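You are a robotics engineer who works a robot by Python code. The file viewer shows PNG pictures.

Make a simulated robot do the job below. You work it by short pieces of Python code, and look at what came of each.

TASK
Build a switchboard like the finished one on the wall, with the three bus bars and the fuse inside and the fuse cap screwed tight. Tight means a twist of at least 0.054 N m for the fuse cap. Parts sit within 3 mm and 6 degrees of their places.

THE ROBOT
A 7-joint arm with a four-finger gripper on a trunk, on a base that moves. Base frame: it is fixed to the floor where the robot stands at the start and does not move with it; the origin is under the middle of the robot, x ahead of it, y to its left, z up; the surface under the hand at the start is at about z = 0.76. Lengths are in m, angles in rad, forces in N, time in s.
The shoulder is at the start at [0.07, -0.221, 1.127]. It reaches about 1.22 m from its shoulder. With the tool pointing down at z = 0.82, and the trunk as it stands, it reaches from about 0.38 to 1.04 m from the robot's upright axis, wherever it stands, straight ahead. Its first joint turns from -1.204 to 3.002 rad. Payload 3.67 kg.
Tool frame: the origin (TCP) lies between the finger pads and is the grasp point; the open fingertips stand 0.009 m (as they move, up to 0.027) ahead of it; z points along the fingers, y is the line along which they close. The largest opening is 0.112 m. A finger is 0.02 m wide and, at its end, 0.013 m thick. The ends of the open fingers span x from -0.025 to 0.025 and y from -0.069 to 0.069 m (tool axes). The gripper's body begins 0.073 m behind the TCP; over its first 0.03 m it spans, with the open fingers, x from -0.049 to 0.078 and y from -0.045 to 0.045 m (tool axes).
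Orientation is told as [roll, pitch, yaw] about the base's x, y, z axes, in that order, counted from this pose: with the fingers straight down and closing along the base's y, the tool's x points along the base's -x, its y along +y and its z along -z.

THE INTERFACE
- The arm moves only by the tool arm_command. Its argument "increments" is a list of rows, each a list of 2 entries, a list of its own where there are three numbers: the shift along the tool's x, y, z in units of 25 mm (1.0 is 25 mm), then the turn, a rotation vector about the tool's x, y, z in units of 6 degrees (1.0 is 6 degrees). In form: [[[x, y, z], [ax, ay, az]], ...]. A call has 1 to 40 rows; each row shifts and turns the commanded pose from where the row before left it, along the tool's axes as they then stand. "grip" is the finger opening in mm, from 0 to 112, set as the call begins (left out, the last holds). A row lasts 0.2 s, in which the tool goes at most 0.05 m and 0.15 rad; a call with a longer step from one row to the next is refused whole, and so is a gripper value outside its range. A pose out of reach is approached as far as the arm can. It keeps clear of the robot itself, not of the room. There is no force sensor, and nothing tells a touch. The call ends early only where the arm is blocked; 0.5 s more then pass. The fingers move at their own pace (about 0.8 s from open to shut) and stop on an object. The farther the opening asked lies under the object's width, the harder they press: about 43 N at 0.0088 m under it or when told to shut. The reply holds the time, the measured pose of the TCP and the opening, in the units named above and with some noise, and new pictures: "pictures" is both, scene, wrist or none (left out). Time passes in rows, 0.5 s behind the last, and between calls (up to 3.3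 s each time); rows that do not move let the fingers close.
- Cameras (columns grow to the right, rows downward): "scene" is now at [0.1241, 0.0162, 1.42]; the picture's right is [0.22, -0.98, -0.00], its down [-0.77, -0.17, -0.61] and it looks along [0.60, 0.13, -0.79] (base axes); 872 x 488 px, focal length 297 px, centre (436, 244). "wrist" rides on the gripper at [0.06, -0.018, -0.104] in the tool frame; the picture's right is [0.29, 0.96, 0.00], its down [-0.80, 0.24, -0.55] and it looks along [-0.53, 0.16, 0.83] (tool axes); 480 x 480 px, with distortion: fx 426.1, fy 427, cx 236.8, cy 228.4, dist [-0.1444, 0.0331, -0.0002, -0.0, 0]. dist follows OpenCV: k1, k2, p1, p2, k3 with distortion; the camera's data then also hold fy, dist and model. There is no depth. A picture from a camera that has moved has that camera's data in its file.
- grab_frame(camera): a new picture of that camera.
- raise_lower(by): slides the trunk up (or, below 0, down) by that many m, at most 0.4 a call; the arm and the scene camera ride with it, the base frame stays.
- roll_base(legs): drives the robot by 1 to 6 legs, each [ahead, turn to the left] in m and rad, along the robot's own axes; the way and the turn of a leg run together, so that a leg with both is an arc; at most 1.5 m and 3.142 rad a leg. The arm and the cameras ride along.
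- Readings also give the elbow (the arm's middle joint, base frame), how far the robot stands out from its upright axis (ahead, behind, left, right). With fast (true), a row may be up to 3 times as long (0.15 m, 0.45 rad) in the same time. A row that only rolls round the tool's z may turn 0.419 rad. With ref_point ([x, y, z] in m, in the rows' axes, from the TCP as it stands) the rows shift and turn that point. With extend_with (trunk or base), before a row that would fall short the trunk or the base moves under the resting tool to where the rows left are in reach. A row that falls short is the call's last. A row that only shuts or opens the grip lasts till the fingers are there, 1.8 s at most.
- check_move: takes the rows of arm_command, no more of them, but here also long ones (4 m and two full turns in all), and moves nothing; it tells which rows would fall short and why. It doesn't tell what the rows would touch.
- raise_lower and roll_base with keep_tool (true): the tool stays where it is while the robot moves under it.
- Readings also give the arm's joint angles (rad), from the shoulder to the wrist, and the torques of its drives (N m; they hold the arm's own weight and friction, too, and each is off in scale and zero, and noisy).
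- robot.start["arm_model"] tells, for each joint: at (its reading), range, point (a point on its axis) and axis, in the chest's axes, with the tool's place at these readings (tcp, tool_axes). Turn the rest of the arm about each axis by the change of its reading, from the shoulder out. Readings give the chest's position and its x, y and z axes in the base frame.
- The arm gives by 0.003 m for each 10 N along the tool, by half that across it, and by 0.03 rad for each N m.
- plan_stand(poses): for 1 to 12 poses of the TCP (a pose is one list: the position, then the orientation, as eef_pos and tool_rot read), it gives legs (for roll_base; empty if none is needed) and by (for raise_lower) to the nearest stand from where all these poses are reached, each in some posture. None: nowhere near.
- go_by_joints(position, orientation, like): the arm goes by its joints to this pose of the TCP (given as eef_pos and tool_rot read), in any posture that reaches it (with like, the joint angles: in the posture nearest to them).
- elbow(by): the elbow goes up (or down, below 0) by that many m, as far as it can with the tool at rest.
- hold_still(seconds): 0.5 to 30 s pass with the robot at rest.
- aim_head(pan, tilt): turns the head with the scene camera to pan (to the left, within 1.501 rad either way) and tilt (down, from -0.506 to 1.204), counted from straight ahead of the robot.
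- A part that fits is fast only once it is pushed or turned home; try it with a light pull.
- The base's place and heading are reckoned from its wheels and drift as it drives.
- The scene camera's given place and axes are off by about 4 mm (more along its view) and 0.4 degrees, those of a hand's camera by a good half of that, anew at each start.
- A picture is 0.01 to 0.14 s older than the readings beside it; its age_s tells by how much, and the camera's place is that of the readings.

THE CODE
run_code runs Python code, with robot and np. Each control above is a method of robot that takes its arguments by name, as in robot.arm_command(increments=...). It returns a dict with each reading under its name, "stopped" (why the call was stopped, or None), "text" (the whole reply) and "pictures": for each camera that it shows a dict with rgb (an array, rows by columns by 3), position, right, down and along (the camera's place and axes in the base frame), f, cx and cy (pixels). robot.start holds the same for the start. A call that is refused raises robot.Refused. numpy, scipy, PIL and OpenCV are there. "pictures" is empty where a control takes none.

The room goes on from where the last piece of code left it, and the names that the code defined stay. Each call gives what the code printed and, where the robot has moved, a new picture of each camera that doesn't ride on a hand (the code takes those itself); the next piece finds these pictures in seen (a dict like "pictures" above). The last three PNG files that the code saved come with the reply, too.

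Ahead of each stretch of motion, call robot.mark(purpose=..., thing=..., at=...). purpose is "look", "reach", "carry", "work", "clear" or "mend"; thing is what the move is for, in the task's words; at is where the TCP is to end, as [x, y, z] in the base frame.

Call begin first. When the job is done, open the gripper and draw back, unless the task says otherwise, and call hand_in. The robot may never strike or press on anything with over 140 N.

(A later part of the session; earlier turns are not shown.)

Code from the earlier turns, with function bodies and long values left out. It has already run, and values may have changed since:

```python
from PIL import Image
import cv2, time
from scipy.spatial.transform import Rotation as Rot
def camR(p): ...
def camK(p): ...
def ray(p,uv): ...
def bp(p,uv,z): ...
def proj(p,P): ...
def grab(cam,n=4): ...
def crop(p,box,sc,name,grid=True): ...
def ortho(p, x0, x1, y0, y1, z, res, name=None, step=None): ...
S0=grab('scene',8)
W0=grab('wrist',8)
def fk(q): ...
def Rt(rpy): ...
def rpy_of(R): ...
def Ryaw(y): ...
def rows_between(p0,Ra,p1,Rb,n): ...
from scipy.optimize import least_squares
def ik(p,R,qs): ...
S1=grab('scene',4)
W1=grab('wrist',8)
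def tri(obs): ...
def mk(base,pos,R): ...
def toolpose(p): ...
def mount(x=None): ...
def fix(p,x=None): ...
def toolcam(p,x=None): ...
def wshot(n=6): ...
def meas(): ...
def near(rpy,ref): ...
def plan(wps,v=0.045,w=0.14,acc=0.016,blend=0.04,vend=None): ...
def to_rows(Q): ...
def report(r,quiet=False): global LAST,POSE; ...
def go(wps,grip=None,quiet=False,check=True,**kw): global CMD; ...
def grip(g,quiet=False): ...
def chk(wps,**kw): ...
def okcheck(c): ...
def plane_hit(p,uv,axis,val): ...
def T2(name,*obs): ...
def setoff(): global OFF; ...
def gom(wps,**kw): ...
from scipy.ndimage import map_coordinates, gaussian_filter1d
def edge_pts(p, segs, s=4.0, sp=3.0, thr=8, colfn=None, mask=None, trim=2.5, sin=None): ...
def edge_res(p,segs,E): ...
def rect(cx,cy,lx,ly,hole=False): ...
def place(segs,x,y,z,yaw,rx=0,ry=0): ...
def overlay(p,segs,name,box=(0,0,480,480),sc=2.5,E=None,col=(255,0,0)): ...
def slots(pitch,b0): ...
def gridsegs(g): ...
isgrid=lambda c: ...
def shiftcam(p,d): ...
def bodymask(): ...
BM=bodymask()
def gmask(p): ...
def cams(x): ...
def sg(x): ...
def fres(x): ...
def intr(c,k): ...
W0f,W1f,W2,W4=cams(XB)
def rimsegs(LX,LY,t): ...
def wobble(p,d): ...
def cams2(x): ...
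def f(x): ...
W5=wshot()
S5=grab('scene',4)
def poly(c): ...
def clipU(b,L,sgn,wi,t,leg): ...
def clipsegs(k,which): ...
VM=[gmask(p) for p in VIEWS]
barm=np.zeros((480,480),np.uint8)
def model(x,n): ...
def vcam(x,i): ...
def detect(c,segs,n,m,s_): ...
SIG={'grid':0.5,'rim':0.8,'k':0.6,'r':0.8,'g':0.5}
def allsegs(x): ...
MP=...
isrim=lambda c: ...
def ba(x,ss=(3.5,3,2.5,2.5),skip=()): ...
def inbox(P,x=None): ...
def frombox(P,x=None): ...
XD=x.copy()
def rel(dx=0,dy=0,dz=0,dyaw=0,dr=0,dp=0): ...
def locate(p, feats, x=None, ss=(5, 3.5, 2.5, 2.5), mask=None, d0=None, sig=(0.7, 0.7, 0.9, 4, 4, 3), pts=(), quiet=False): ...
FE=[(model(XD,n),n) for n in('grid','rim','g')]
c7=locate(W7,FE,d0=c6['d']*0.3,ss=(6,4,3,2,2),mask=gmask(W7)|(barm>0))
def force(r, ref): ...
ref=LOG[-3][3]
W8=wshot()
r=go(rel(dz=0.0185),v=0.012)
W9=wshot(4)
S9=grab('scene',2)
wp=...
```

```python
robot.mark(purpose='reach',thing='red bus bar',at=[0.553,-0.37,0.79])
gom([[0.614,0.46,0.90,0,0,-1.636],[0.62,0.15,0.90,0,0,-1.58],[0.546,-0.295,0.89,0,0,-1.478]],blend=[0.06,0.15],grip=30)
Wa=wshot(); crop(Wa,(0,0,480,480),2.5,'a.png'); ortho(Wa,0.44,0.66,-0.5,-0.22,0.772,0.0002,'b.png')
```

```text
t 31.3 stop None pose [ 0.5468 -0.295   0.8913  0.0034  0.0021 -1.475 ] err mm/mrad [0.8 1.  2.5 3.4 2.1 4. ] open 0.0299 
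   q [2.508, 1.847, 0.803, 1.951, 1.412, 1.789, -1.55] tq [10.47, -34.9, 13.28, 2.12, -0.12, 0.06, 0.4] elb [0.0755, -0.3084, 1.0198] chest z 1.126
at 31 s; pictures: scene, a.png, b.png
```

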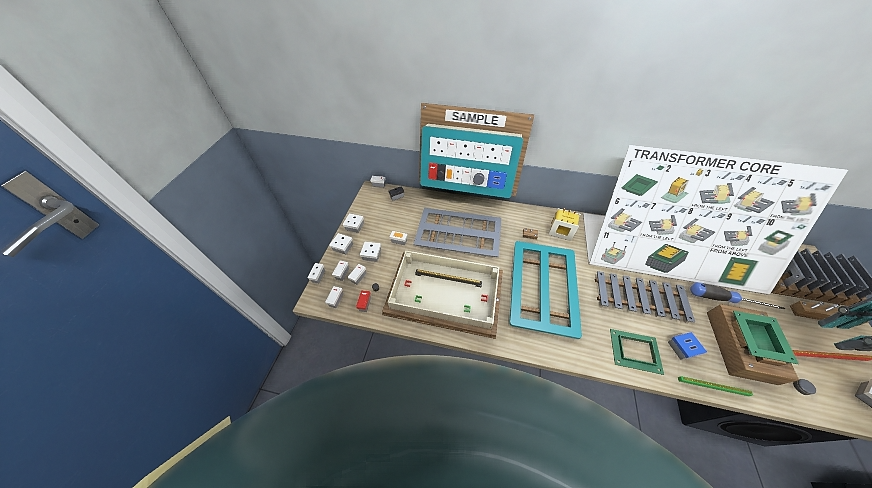

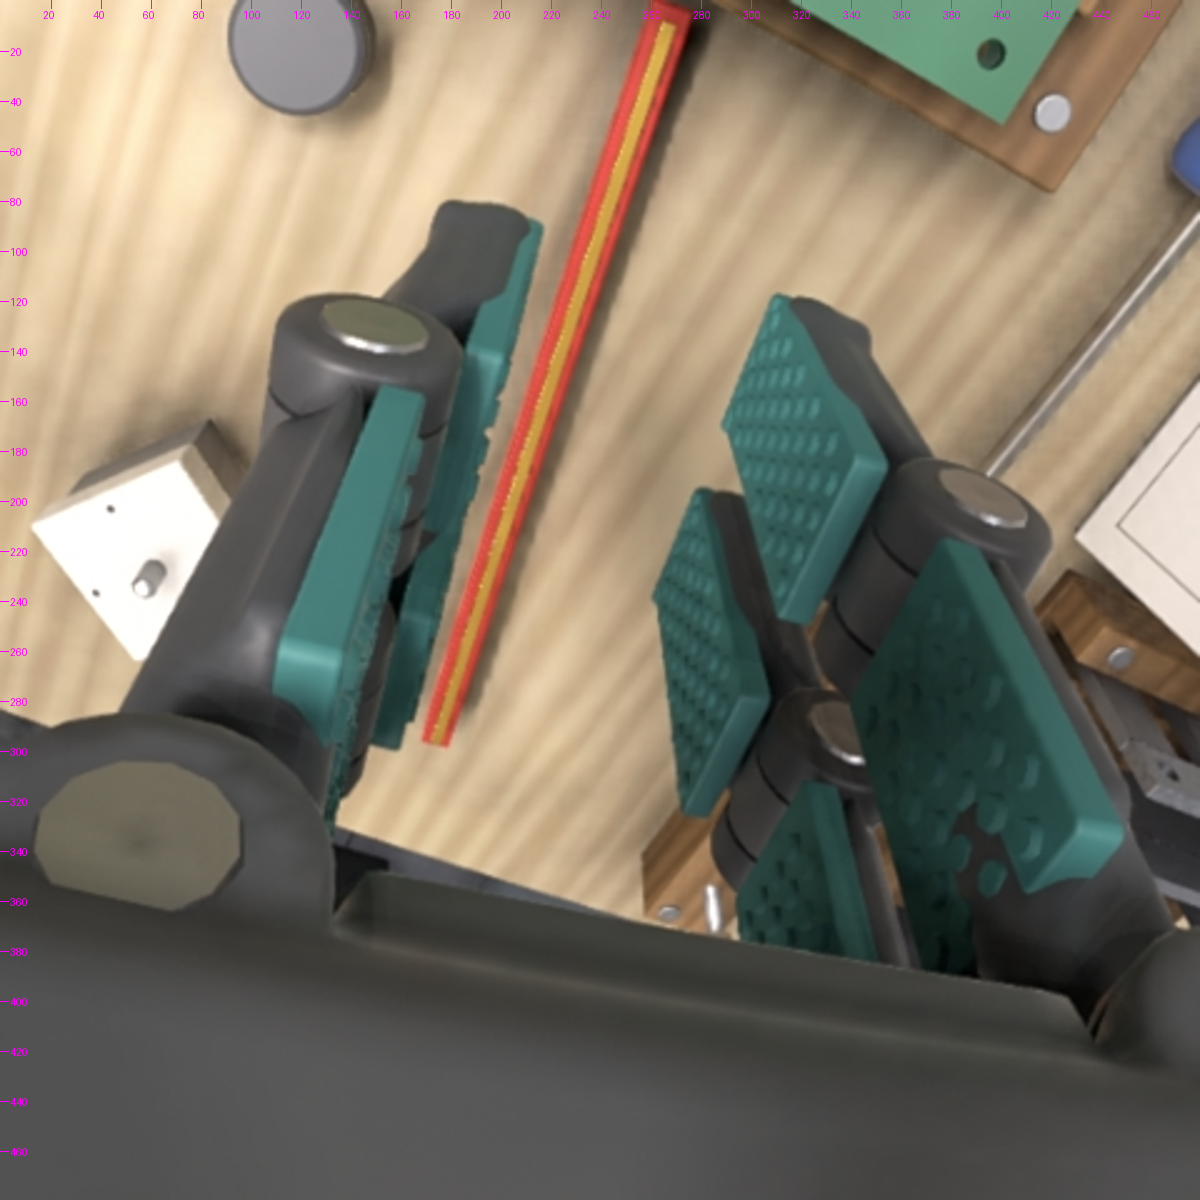

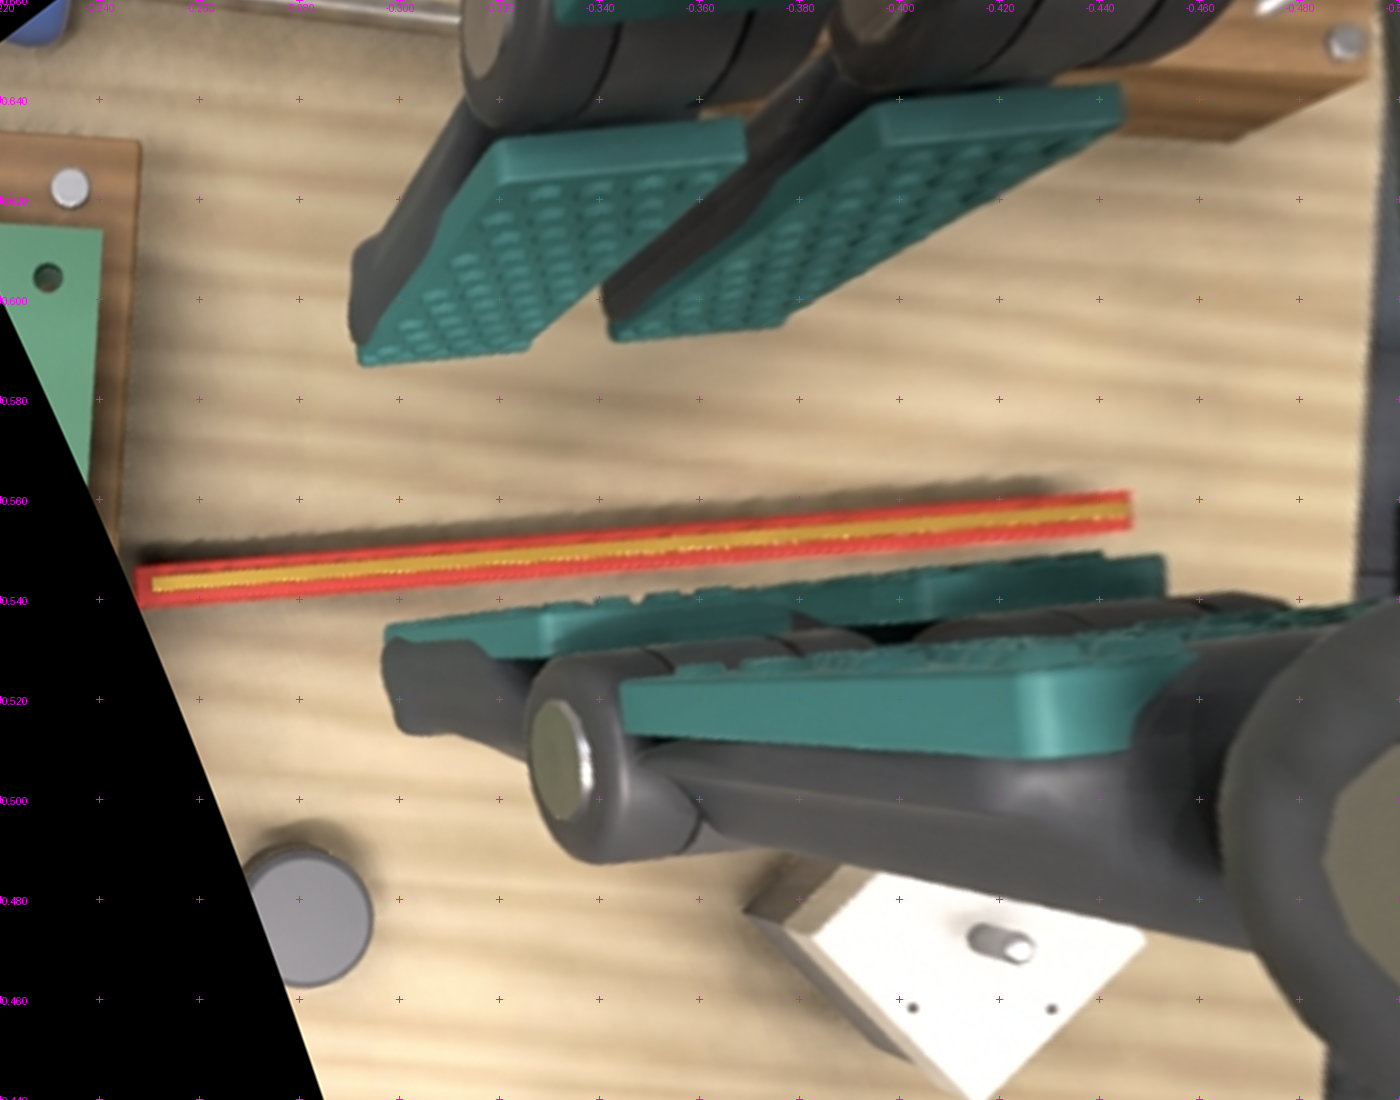

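```python
print(seen['scene']['position'],seen['scene']['along'],S1['position'],S1['along'],LAST['robot x, y, heading'],LAST['chest axes'])
OFF=np.array([0.0008,0.001,0.0012,0.001,0.001,0.002])
gom([[0.5518,-0.367,0.84,0,0,-1.4926],[0.5518,-0.367,0.789,0,0,-1.4926]],blend=0.035,vend=(0.015,0.012))
grip(0)
Wb=wshot(); crop(Wb,(0,0,480,480),2,'a.png')
```

```text
[0.2247 0.4212 1.4195] [ 0.6048  0.0992 -0.7901] [0.2251 0.4296 1.42  ] [ 0.6047  0.0937 -0.7909] [0.1007, 0.4184, -0.059] [[0.998, -0.0637, -0.0001], [0.0637, 0.998, 0.0059], [-0.0003, -0.0059, 1.0]]
t 33.3 stop None pose [ 0.5515 -0.3668  0.7885  0.0015 -0.0005 -1.4923] err mm/mrad [0.5 1.2 0.7 2.5 0.5 2.3] open 0.0299 
   q [2.457, 1.84, 0.679, 1.796, 1.342, 1.593, -1.66] tq [10.06, -34.78, 13.74, 3.09, -0.13, 0.16, 0.41] elb [0.0733, -0.306, 1.0177] chest z 1.1267
t 34.7 stop None pose [ 0.5517 -0.3665  0.7896  0.002  -0.0041 -1.4923] err mm/mrad [ 0.7  1.5  1.8  3.  -3.1  2.3] open 0.0078 
   q [2.457, 1.84, 0.672, 1.77, 1.351, 1.58, -1.682] tq [8.62, -33.73, 11.26, 2.57, -0.06, 0.3, 0.42] elb [0.0733, -0.306, 1.0177] chest z 1.1259
at 35 s; pictures: scene, a.png
```

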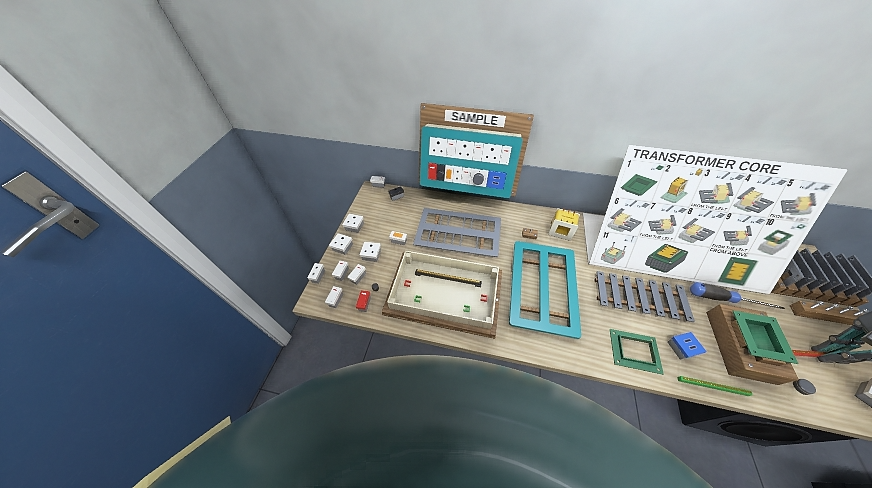

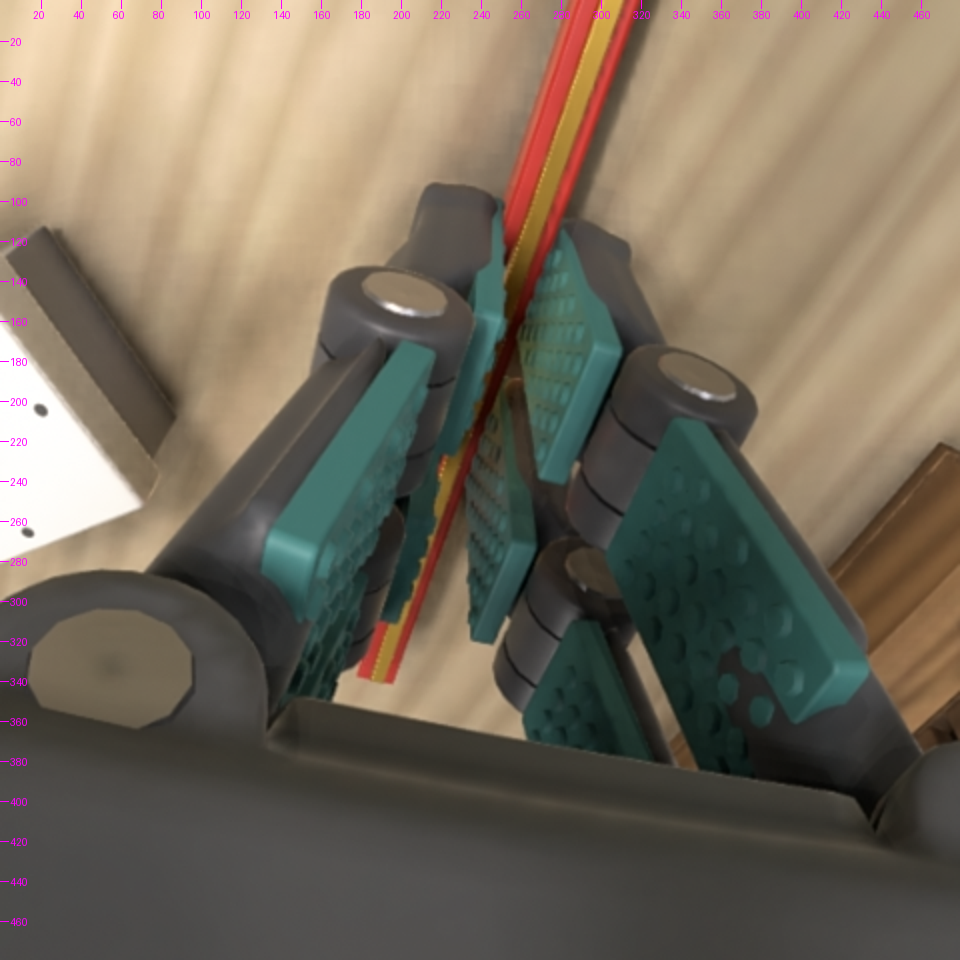

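```python
robot.mark(purpose='carry',thing='red bus bar',at=[0.577,0.444,0.798])
OFF=np.array([0.0,0.001,0.0012,0,0,0.001])
gom([[0.553,-0.372,0.90,0,0,-1.4926],[0.62,0.12,0.90,0,0,-1.58],[0.583,0.44,0.885,0,0,-1.634],[0.5775,0.445,0.842,0,0,-1.634]],blend=[0.025,0.15,0.035])
Wc=wshot(); crop(Wc,(0,0,480,480),2.5,'a.png')
def strip(p):
    a=p['rgb'].astype(float); out=[]
    for v in list(range(5,95,6))+list(range(316,334,3)):
        u0=305.3+(186.1-305.3)*v/345.4+(1.5 if v>300 else 0); us=np.arange(u0-12,u0+12,0.1)
        pr=np.stack([map_coordinates(a[...,c],[np.full_like(us,v),us],order=1) for c in range(3)],1)
        g=np.linalg.norm(gaussian_filter1d(pr,4,axis=0,order=1),axis=1); ys=(pr[:,0]>pr[:,2]+50)&(pr[:,1]>0.62*pr[:,0])&(pr[:,1]<0.98*pr[:,0])
        i=np.where(ys)[0]
        if len(i)<20: continue
        e=[]
        for j in(i[0],i[-1]):
            lo=max(0,j-15); e.append(us[lo+np.argmax(g[lo:j+15])])
        out.append((v,*e))
    return np.array(out)
TC=toolcam(Wc)
for nm,p in(('black',W5),('red',Wc)):
    e=strip(p); P=plane_hit(TC,np.c_[e[:,2],e[:,0]],2,0.016); P0=plane_hit(TC,np.c_[e[:,1],e[:,0]],2,0.016)
    print(nm,(P[:,1]*1e3).round(2),(P0[:,1]*1e3).round(2))
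crop(Wc,(150,280,260,370),11,'b.png')
```

```text
t 41.3 stop None pose [ 0.5784  0.4442  0.8426 -0.     -0.0026 -1.6332] err mm/mrad [ 0.9  0.2  1.8 -0.  -2.6  1.8] open 0.0078 
   q [2.049, 0.279, 0.974, 2.26, 1.682, 0.948, 0.232] tq [37.13, 2.54, 8.54, -2.58, 0.06, -0.03, 0.38] elb [0.6072, 0.052, 1.3422] chest z 1.1255
black [1.59 1.61 1.65 1.53 1.55 1.56 1.57 1.59 1.63 1.64 1.63 1.56 1.68 1.56 1.6  1.59 1.63 1.64 1.77 1.62 1.66] [-1.33 -1.36 -1.31 -1.34 -1.34 -1.35 -1.3  -1.3  -1.31 -1.26 -1.26 -1.37 -1.3  -1.25 -1.23 -1.36 -1.22 -1.23 -1.2  -1.21 -1.14]
red [1.34 1.36 1.29 1.43 1.26 1.28 1.31 1.35 1.36 1.35 1.36 1.46 1.25 1.32 1.3  3.81 3.83 3.89 3.91 3.93 3.99] [-1.41 -1.41 -1.39 -1.39 -1.5  -1.37 -1.38 -1.49 -1.41 -1.47 -1.5  -1.48 -1.41 -1.47 -1.45 -1.51 -3.84 -3.87 -3.89 -1.48 -1.46]
at 41 s; pictures: scene, a.png, b.png
```

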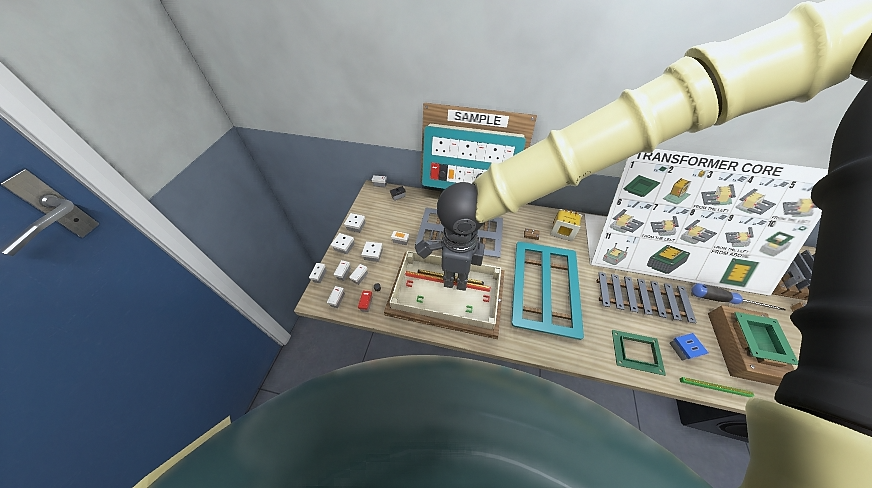

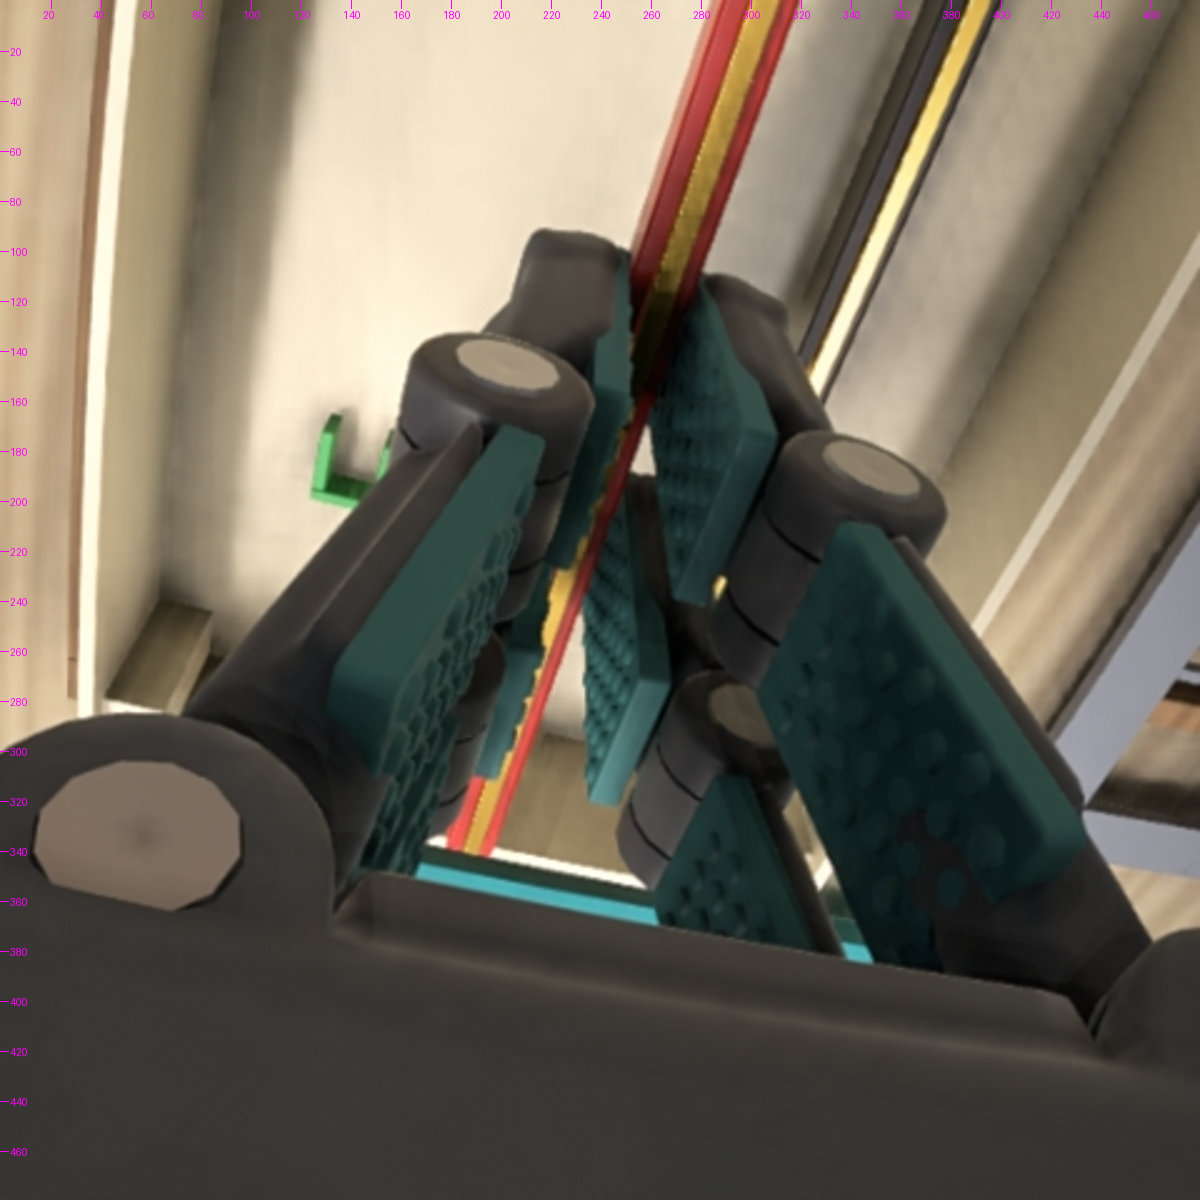

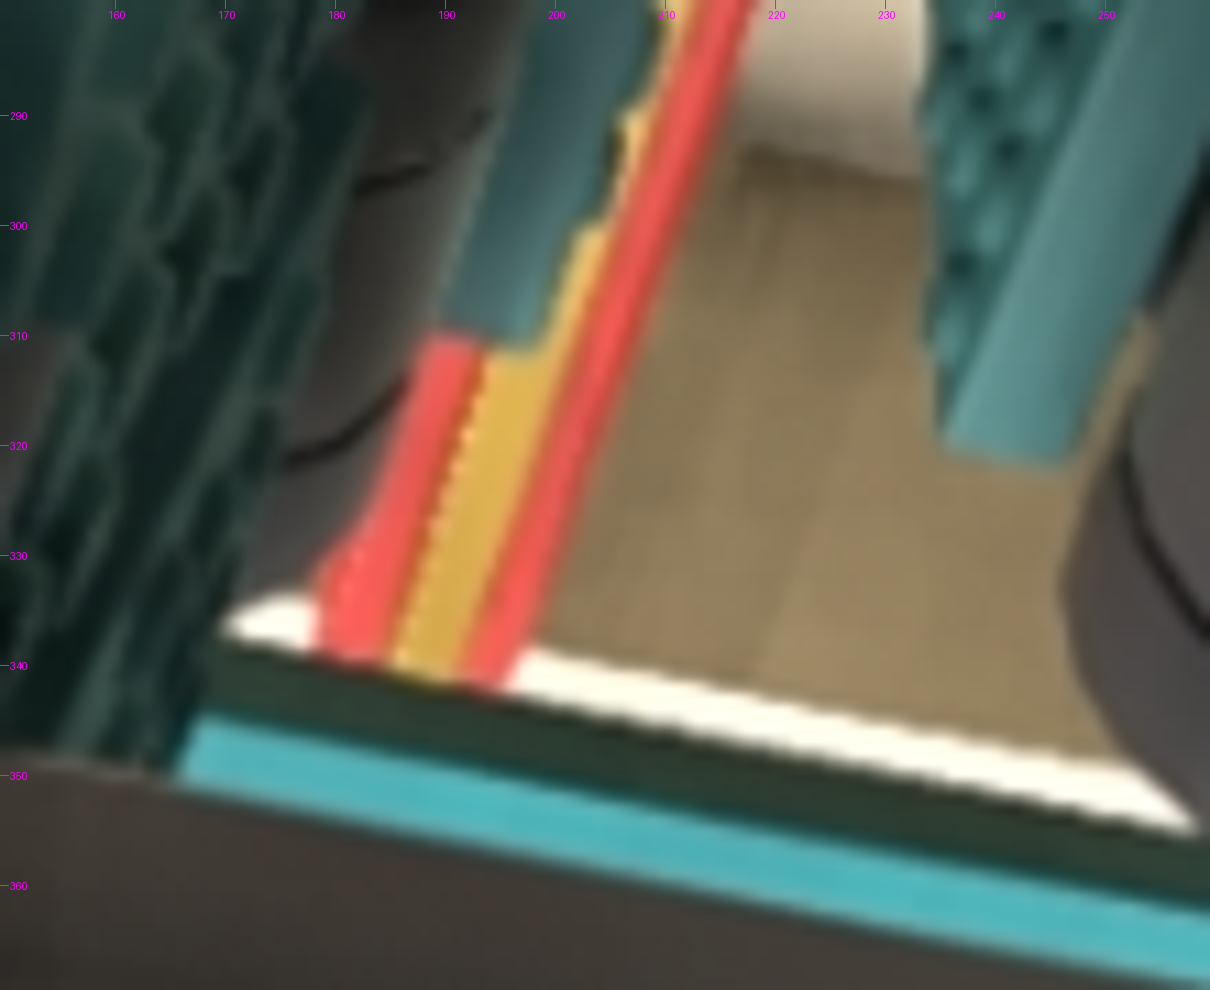

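```python
barm2=np.zeros((480,480),np.uint8); cv2.line(barm2,(300,0),(185,345),1,44); barm2=barm2>0
FB=[(model(XD,n),n) for n in('rim','g')]
SB=(1.5,1.5,0.9,3,3,6)
def inb(c,Pt): return inbox(np.array(Pt)@c['R'].T+c['t'])
c8=locate(W8,FB,d0=c7['d'],ss=(3,2,2),mask=gmask(W8)|barm2,sig=SB)
print('black seated',inb(c8,plane_hit(TC,[[186.1,345.4],[305.3,0]],2,0.0151)).ravel())
cc=locate(Wc,FB,ss=(6,4,3,2,2),mask=gmask(Wc)|barm2,sig=SB)
Pe=plane_hit(TC,[187,340.6],2,0.0164); print(Pe,inb(cc,[Pe,Pe+[0.197,0,0]]).ravel())
overlay(cc,allsegs(XD),'a.png')
print('red len',np.linalg.norm(np.subtract(*bp(Wa,[[268.5,5.5],[173.5,297.3]],0.7725))), 'red clips W0,W1',inbox(bp(vcam(XD,0),[[355.8,150.5],[365,156.3]],0.777)).ravel(),inbox(bp(vcam(XD,1),[[199.3,12.2],[183.3,6.8]],0.777)).ravel())
crop(W1f,(170,0,215,25),20,'b.png'); crop(Wa,(245,0,295,30),16,'c.png')
```

```text
wobble [-1.4  0.3  0.6  0.1  0.   2.6] [('rim', 144, 0.17), ('g', 79, 0.13)] tcp [0.614  0.4609 0.7981] [-0.0023  0.0065 -1.6322]
black seated [ 0.0354 -0.0797  0.7825  0.0353  0.0562  0.7834]
wobble [-1.7  2.3 -1.  -3.1 -2.   1.6] [('rim', 316, 0.15), ('g', 42, 0.33)] tcp [0.5771 0.4458 0.8416] [ 0.0021 -0.0056 -1.6316]
[-0.0769 -0.0004  0.0164] [-0.0005 -0.0957  0.8256 -0.0008  0.1013  0.8245]
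red len 0.19751478640477127 red clips W0,W1 [-0.0101 -0.1033  0.777  -0.0078 -0.091   0.777 ] [0.0073 0.1022 0.777  0.0067 0.0875 0.777 ]
at 41 s; pictures: a.png, b.png, c.png
```

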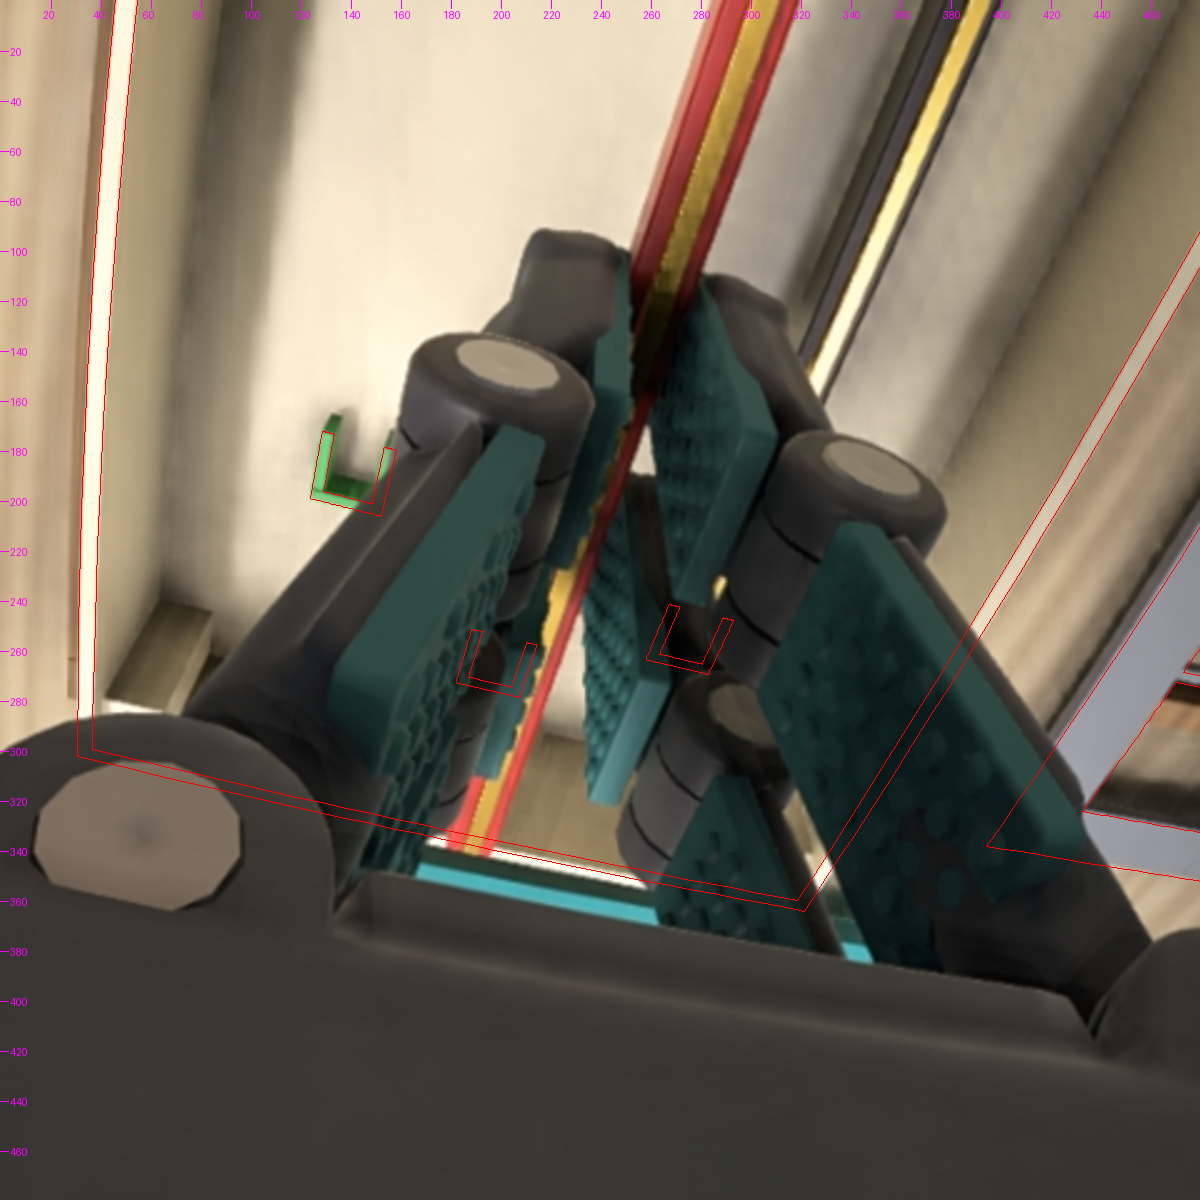

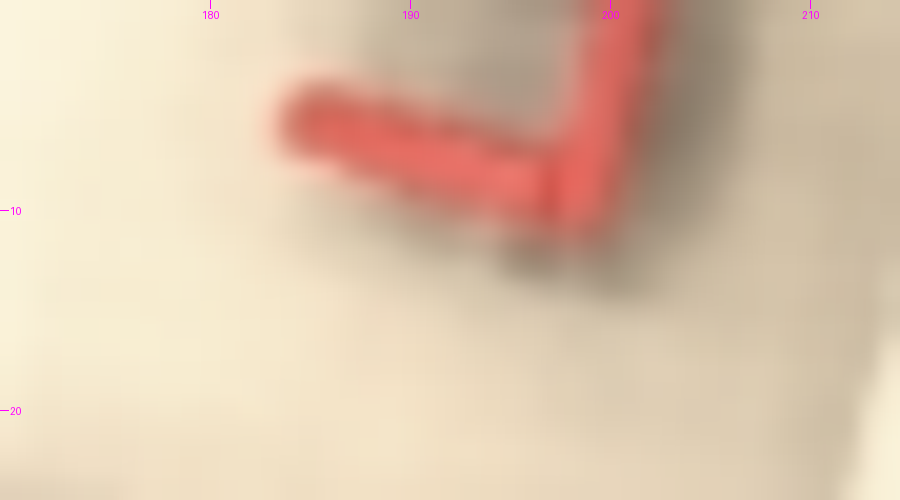

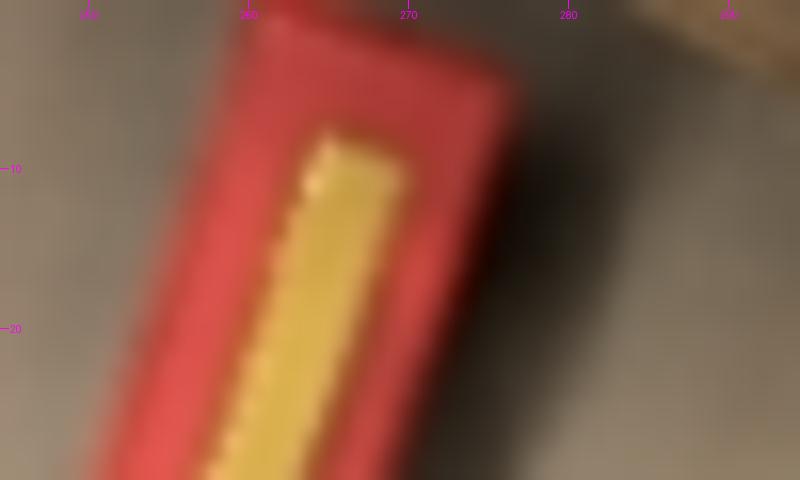

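```python
VIEWS=[W0,W1,W2,W4,W5,W8,Wc]; VM=VM[:5]+[gmask(W8)|barm2,gmask(Wc)|barm2]
VM[6][325:360,168:262]=BM[325:360,168:262]|barm2[325:360,168:262]
USE=[('grid','rim'),('grid','rim'),('grid',),('grid','rim','g'),('grid','rim','g'),('rim','g'),('rim','g')]
WS=np.array([[.5,.5,.7,4,4,3]]*5+[[1.5,1.5,.7,4,4,6]]*2)
def ba(x,ss,skip=()):
    for s_ in ss:
        EE=[{n:detect(vcam(x,i),model(x,n),n,VM[i],s_ if n!='g' else 2) for n in USE[i] if (i,n) not in skip} for i in range(len(VIEWS))]
        def f(x):
            M={n:model(x,n) for n in SIG}; out=[]; cs=[vcam(x,i) for i in range(len(VIEWS))]
            for c,e in zip(cs,EE): out+=[edge_res(c,M[n],E)/SIG[n] for n,E in e.items()]
            out+=[(proj(cs[i],M[n][k,0])-uv)/0.35 for i,n,k,uv in MP]
            return np.r_[np.concatenate(out),fres(x)/0.7,x[:3]/2.5,x[3:6]/4,x[16:19]/10,(x[34:].reshape(-1,6)/WS).ravel(),(x[28]-(2*x[27]-x[29]))/0.1]
        o=least_squares(f,x,loss='soft_l1'); x=o.x
    print('mount',x[:6].round(2),'grid',x[6:16].round(2),'drift',x[16:19].round(2),'\nrim',x[19:26].round(2),'clips',x[26:34].round(2)); print(x[34:].reshape(-1,6).round(1))
    print([{n:(len(E),round(float(np.median(abs(edge_res(vcam(x,i),model(x,n),E)))),2) if len(E) else 0) for n,E in e.items()} for i,e in enumerate(EE)])
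    return x,EE
x,EE=ba(np.r_[XD,c8['d'],cc['d']],(5,4,3,2.5))
overlay(vcam(x,6),allsegs(x),'a.png',E=EE[6]['rim'])
XE=x.copy(); TC=toolcam(Wc,x[:6])
for nm,i,uv,z,L in(('black',5,[186.1,345.4],0.016,.162),('red',6,[187,340.6],0.0173,.198)):
    c=vcam(x,i); Pe=plane_hit(TC,uv,2,z); print(nm,Pe,inbox(np.array([Pe,[Pe[0]+L,0,z]])@c['R'].T+c['t'],x).ravel())
```

```text
mount [ 1.5  -1.52 -1.12  3.37 -1.39 -0.02] grid [142.31 232.04  22.4   32.87  40.8    2.88 774.89 451.51 772.74 -28.61] drift [-1.   -3.57  0.54] 
rim [150.09 240.03   2.78 578.31 463.3  803.8  -62.2 ] clips [ 36.15  82.56 100.67  64.46   9.32   2.15  12.46 774.99]
[[-0.  -0.  -0.1  2.1  2.4  0. ]
 [-0.2  0.1  1.6  1.9 -0.5 -0.1]
 [ 0.  -0.2 -0.7 -1.8  0.6  0.3]
 [ 0.2 -0.5 -0.8 -2.4  0.8 -0.5]
 [ 0.2  0.4  0.8  1.2 -2.5  1. ]
 [-1.   0.4  0.4 -0.6  0.6  1.4]
 [-0.9  1.3 -0.5 -0.1  1.6  0.7]]
[{'grid': (184, 0.08), 'rim': (217, 0.31)}, {'grid': (210, 0.08), 'rim': (188, 0.26)}, {'grid': (69, 0.11)}, {'grid': (337, 0.06), 'rim': (111, 0.15), 'g': (129, 0.16)}, {'grid': (92, 0.08), 'rim': (140, 0.08), 'g': (77, 0.12)}, {'rim': (143, 0.08), 'g': (79, 0.13)}, {'rim': (335, 0.09), 'g': (43, 0.15)}]
black [-0.0796 -0.0001  0.016 ] [ 0.0359 -0.0798  0.7814  0.036   0.0822  0.7824]
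red [-0.078  -0.0002  0.0173] [-0.0002 -0.0959  0.825  -0.0001  0.1021  0.8244]
at 41 s; pictures: a.png
```

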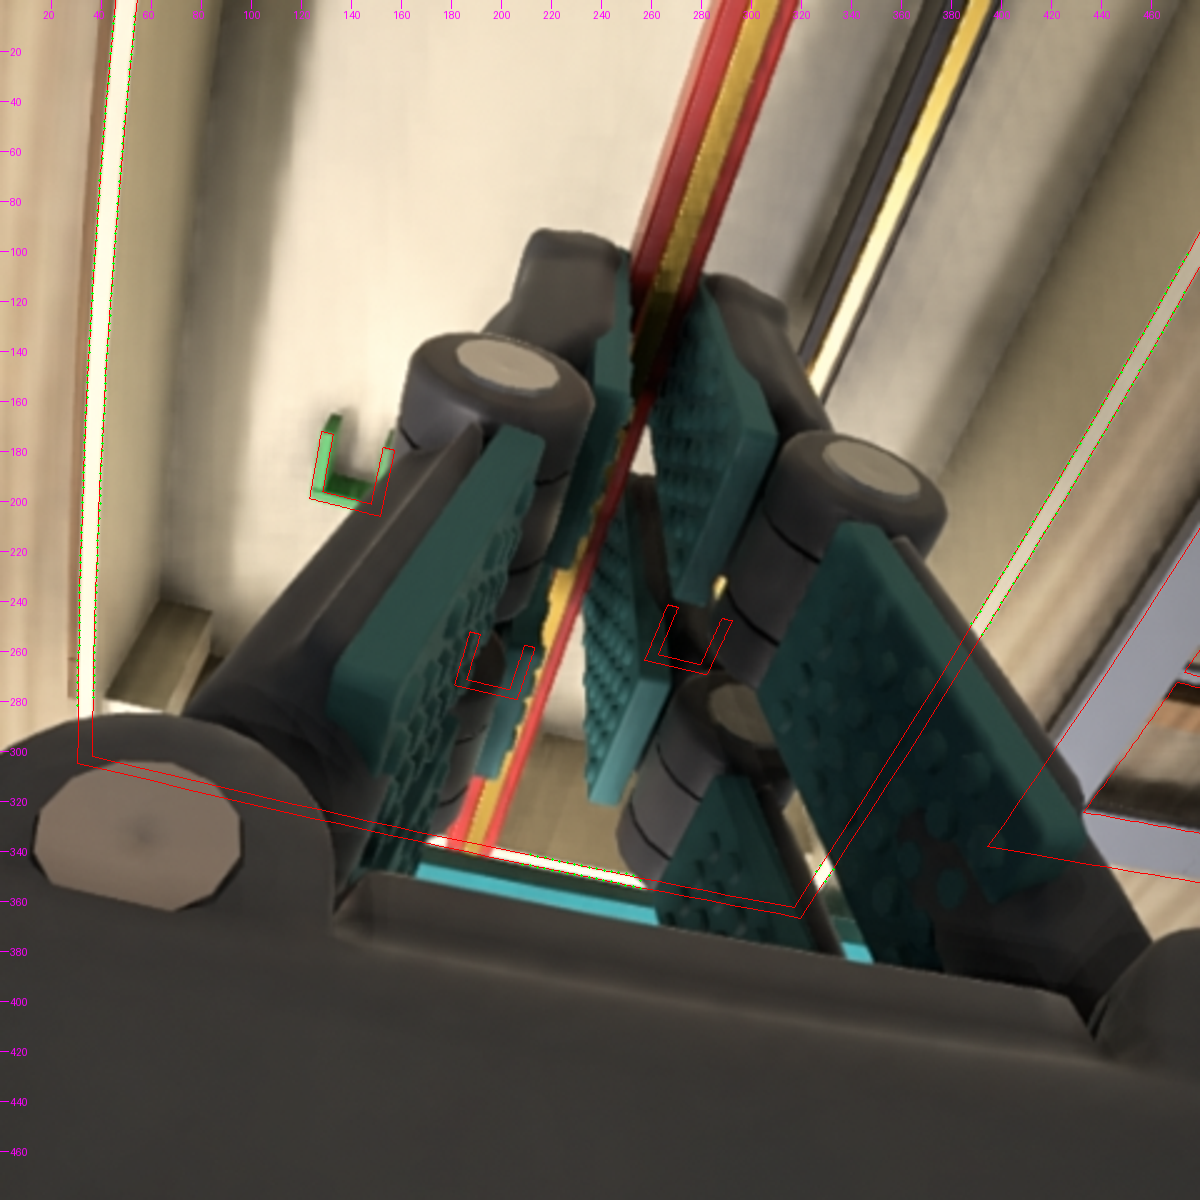

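```python
XD=XE.copy(); MX=XD[:6].copy(); TC=toolcam(Wc); FB=[(model(XD,n),n) for n in('rim','g')]
RB=Rot.from_euler('z',XD[25]*1e-3).as_matrix()
def relb(db,dyaw=0,**k): d=RB@np.array(db,float); return rel(*d,dyaw=dyaw,**k)
go(relb([0.0002,-0.0025,-0.0345]),vend=(0.012,0.01))
Wd=wshot(); cd=locate(Wd,FB,d0=XD[-6:],ss=(6,4,3,2,2),mask=gmask(Wd)|barm2,sig=SB)
Pe=plane_hit(TC,[187,340.6],2,0.0173); print(inb(cd,[Pe,[Pe[0]+0.198,0,0.0173]]).ravel())
overlay(cd,allsegs(XD),'a.png')
```

```text
t 42.4 stop None pose [ 0.5795  0.4431  0.8081  0.0004 -0.002  -1.6315] err mm/mrad [ 1.9  1.6  1.8  0.4 -2.   3.5] open 0.0078 
   q [2.0, 0.264, 0.937, 2.25, 1.609, 0.927, 0.265] tq [37.64, 3.0, 8.68, -2.12, 0.0, 0.1, 0.44] elb [0.6187, 0.0569, 1.3163] chest z 1.1249
wobble [-1.1  0.2 -0.9 -0.4  1.4 -0.9] [('rim', 61, 0.09), ('g', 32, 0.1)] tcp [0.578  0.4432 0.8072] [-0.001  -0.0024 -1.6324]
[ 0.0008 -0.0981  0.7901  0.0008  0.0999  0.7896]
at 42 s; pictures: scene, a.png
```

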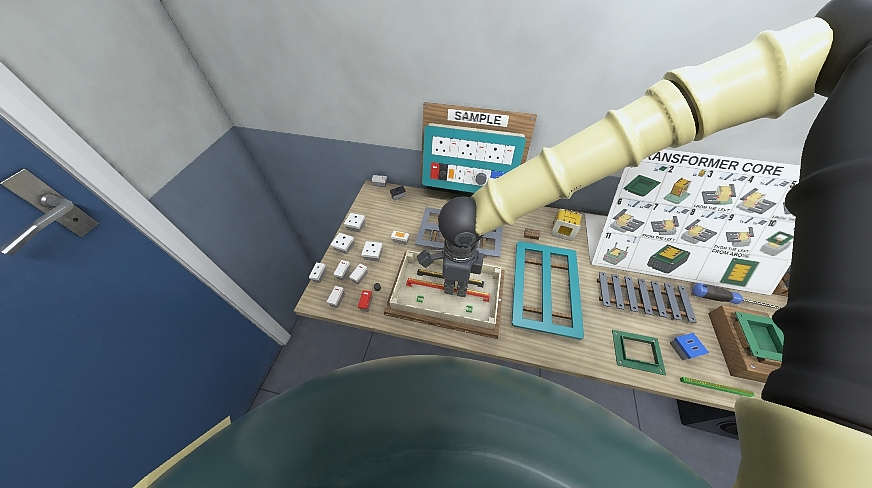

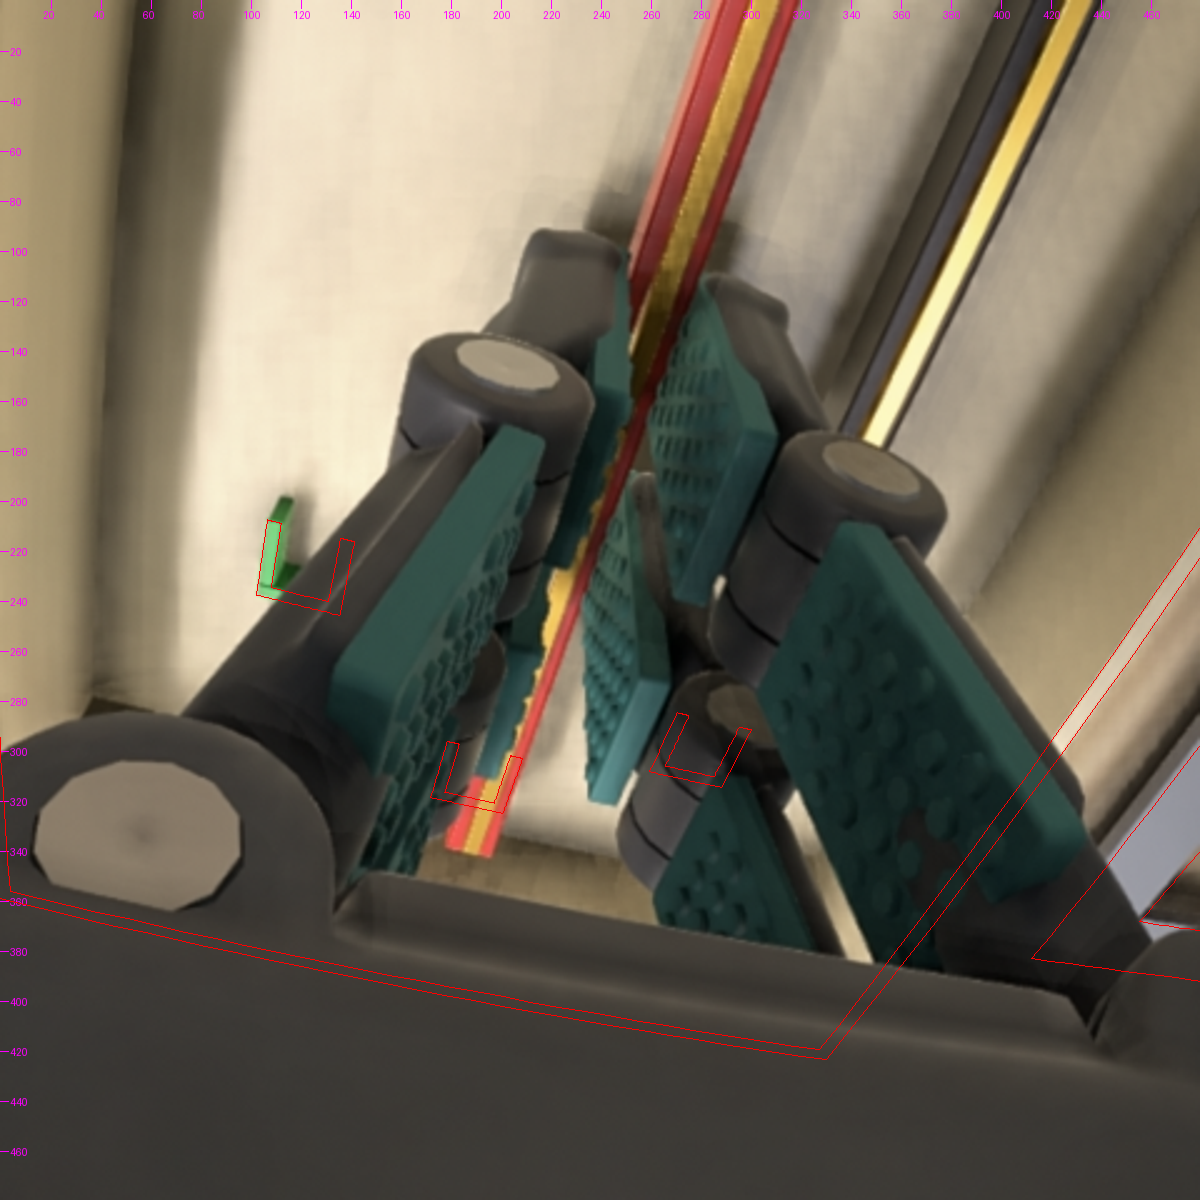

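```python
ref=LAST['joint torques']
robot.mark(purpose='work',thing='red bus bar',at=[0.578,0.443,0.799])
r=go([relb([-0.0009,-0.0004,-0.001]),relb([-0.0009,-0.0004,-0.017])],v=0.006,blend=0.001); print(force(r,ref))
We=wshot(); ce=locate(We,FB,d0=cd['d'],ss=(6,4,3,2,2),mask=gmask(We)|barm2,sig=SB)
print(inb(ce,[Pe,[Pe[0]+0.198,0,0.0173]]).ravel())
crop(We,(150,280,260,370),9,'b.png'); crop(grab('scene',2),(385,245,505,330),10,'a.png')
```

```text
t 43.5 stop None pose [ 0.5785  0.443   0.7988  0.0009 -0.0027 -1.6323] err mm/mrad [ 1.8  1.9  9.5  0.9 -2.7  2.7] open 0.0078 
   q [1.988, 0.255, 0.929, 2.244, 1.59, 0.92, 0.278] tq [26.38, 2.18, -0.82, -0.03, -0.03, -0.38, 0.36] elb [0.6244, 0.0638, 1.3089] chest z 1.1262
[ 1.36  2.84 26.37 -0.99  0.12 -0.09]
wobble [-1.3 -0.8 -2.1 -0.5  2.  -2.7] [('rim', 25, 0.06), ('g', 24, 0.13)] tcp [0.5767 0.4421 0.7966] [-0.0011 -0.0033 -1.6349]
[-0.0007 -0.0993  0.7796 -0.0001  0.0987  0.779 ]
at 44 s; pictures: scene, b.png, a.png
```

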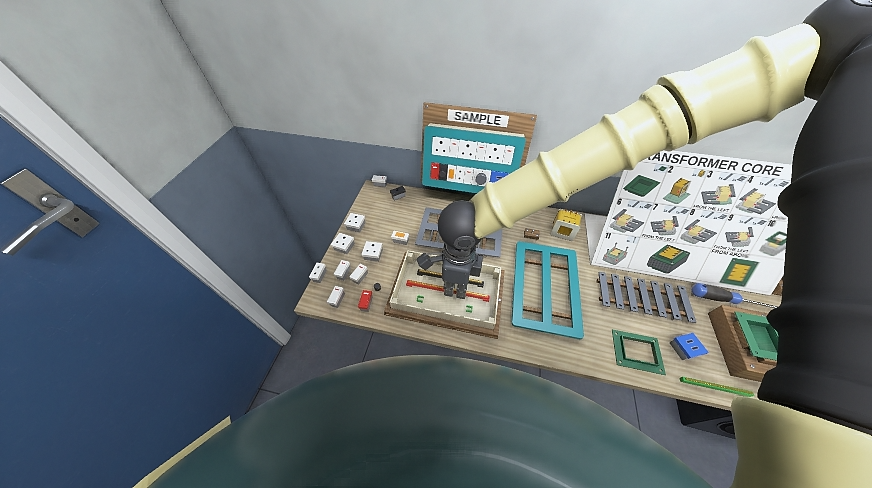

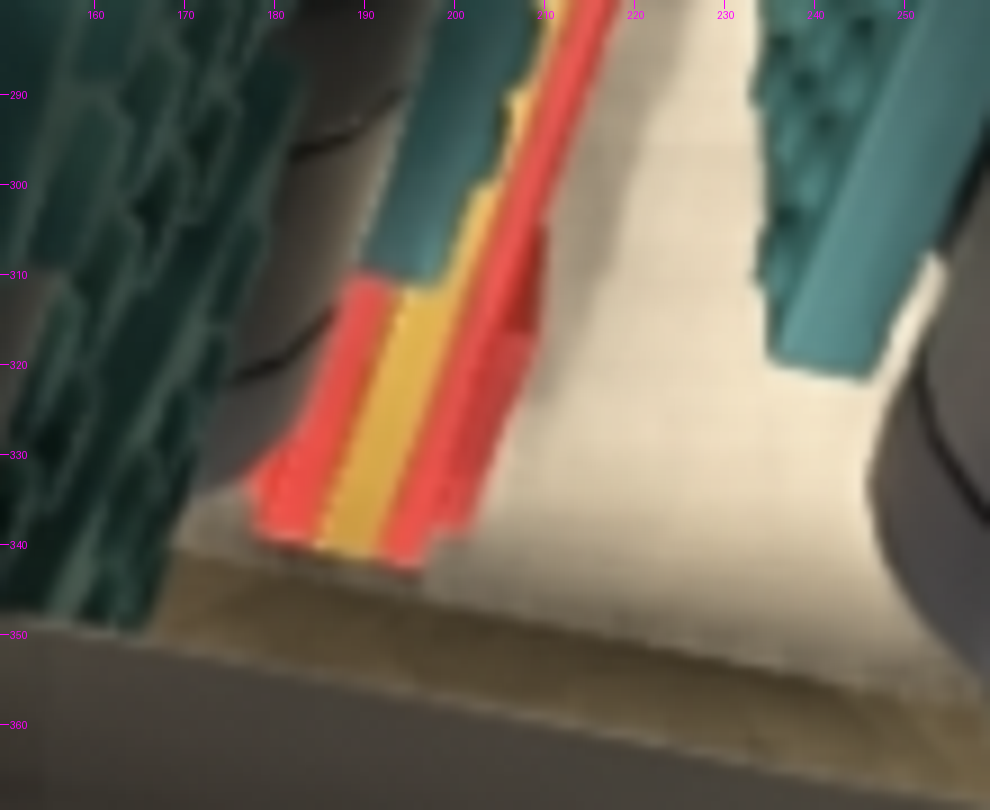

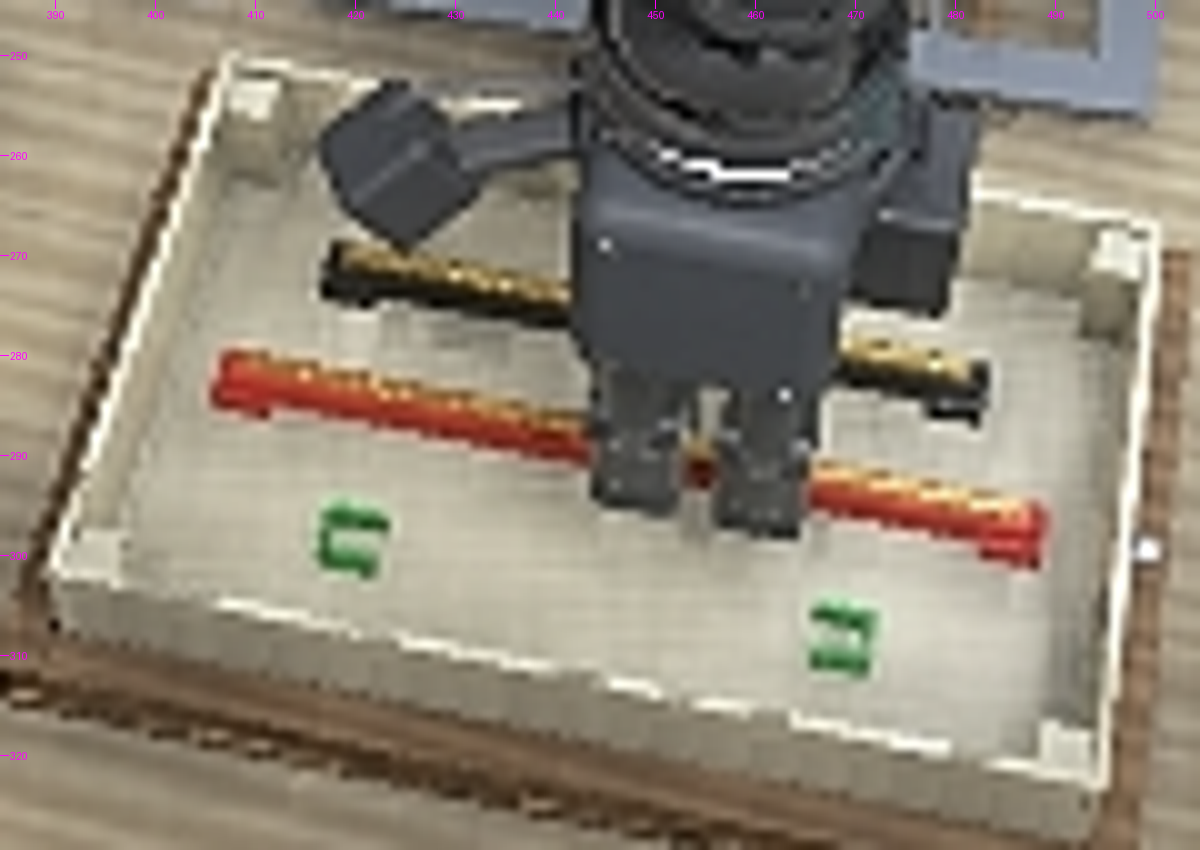

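```python
r=go(rel(dz=0.0112),v=0.012); print(force(r,ref))
Wf=wshot(4)
a=np.hstack([np.array(crop(p,(90,190,260,370),4,'t.png')) for p in(We,Wf)]); Image.fromarray(a).save('a.png')
import os; os.remove('t.png')
```

```text
t 44.2 stop None pose [ 0.5777  0.4435  0.7995  0.0004  0.0028 -1.6328] err mm/mrad [ 1.1  2.3 -1.   0.4  2.8  2.2] open 0.0078 
   q [1.991, 0.258, 0.929, 2.25, 1.588, 0.916, 0.279] tq [38.16, 4.39, 7.45, -0.08, 0.55, 1.18, 0.38] elb [0.6237, 0.059, 1.3131] chest z 1.1243
[ 2.41  5.66 -3.33 -0.04  0.03 -0.06]
at 44 s; pictures: scene, a.png
```

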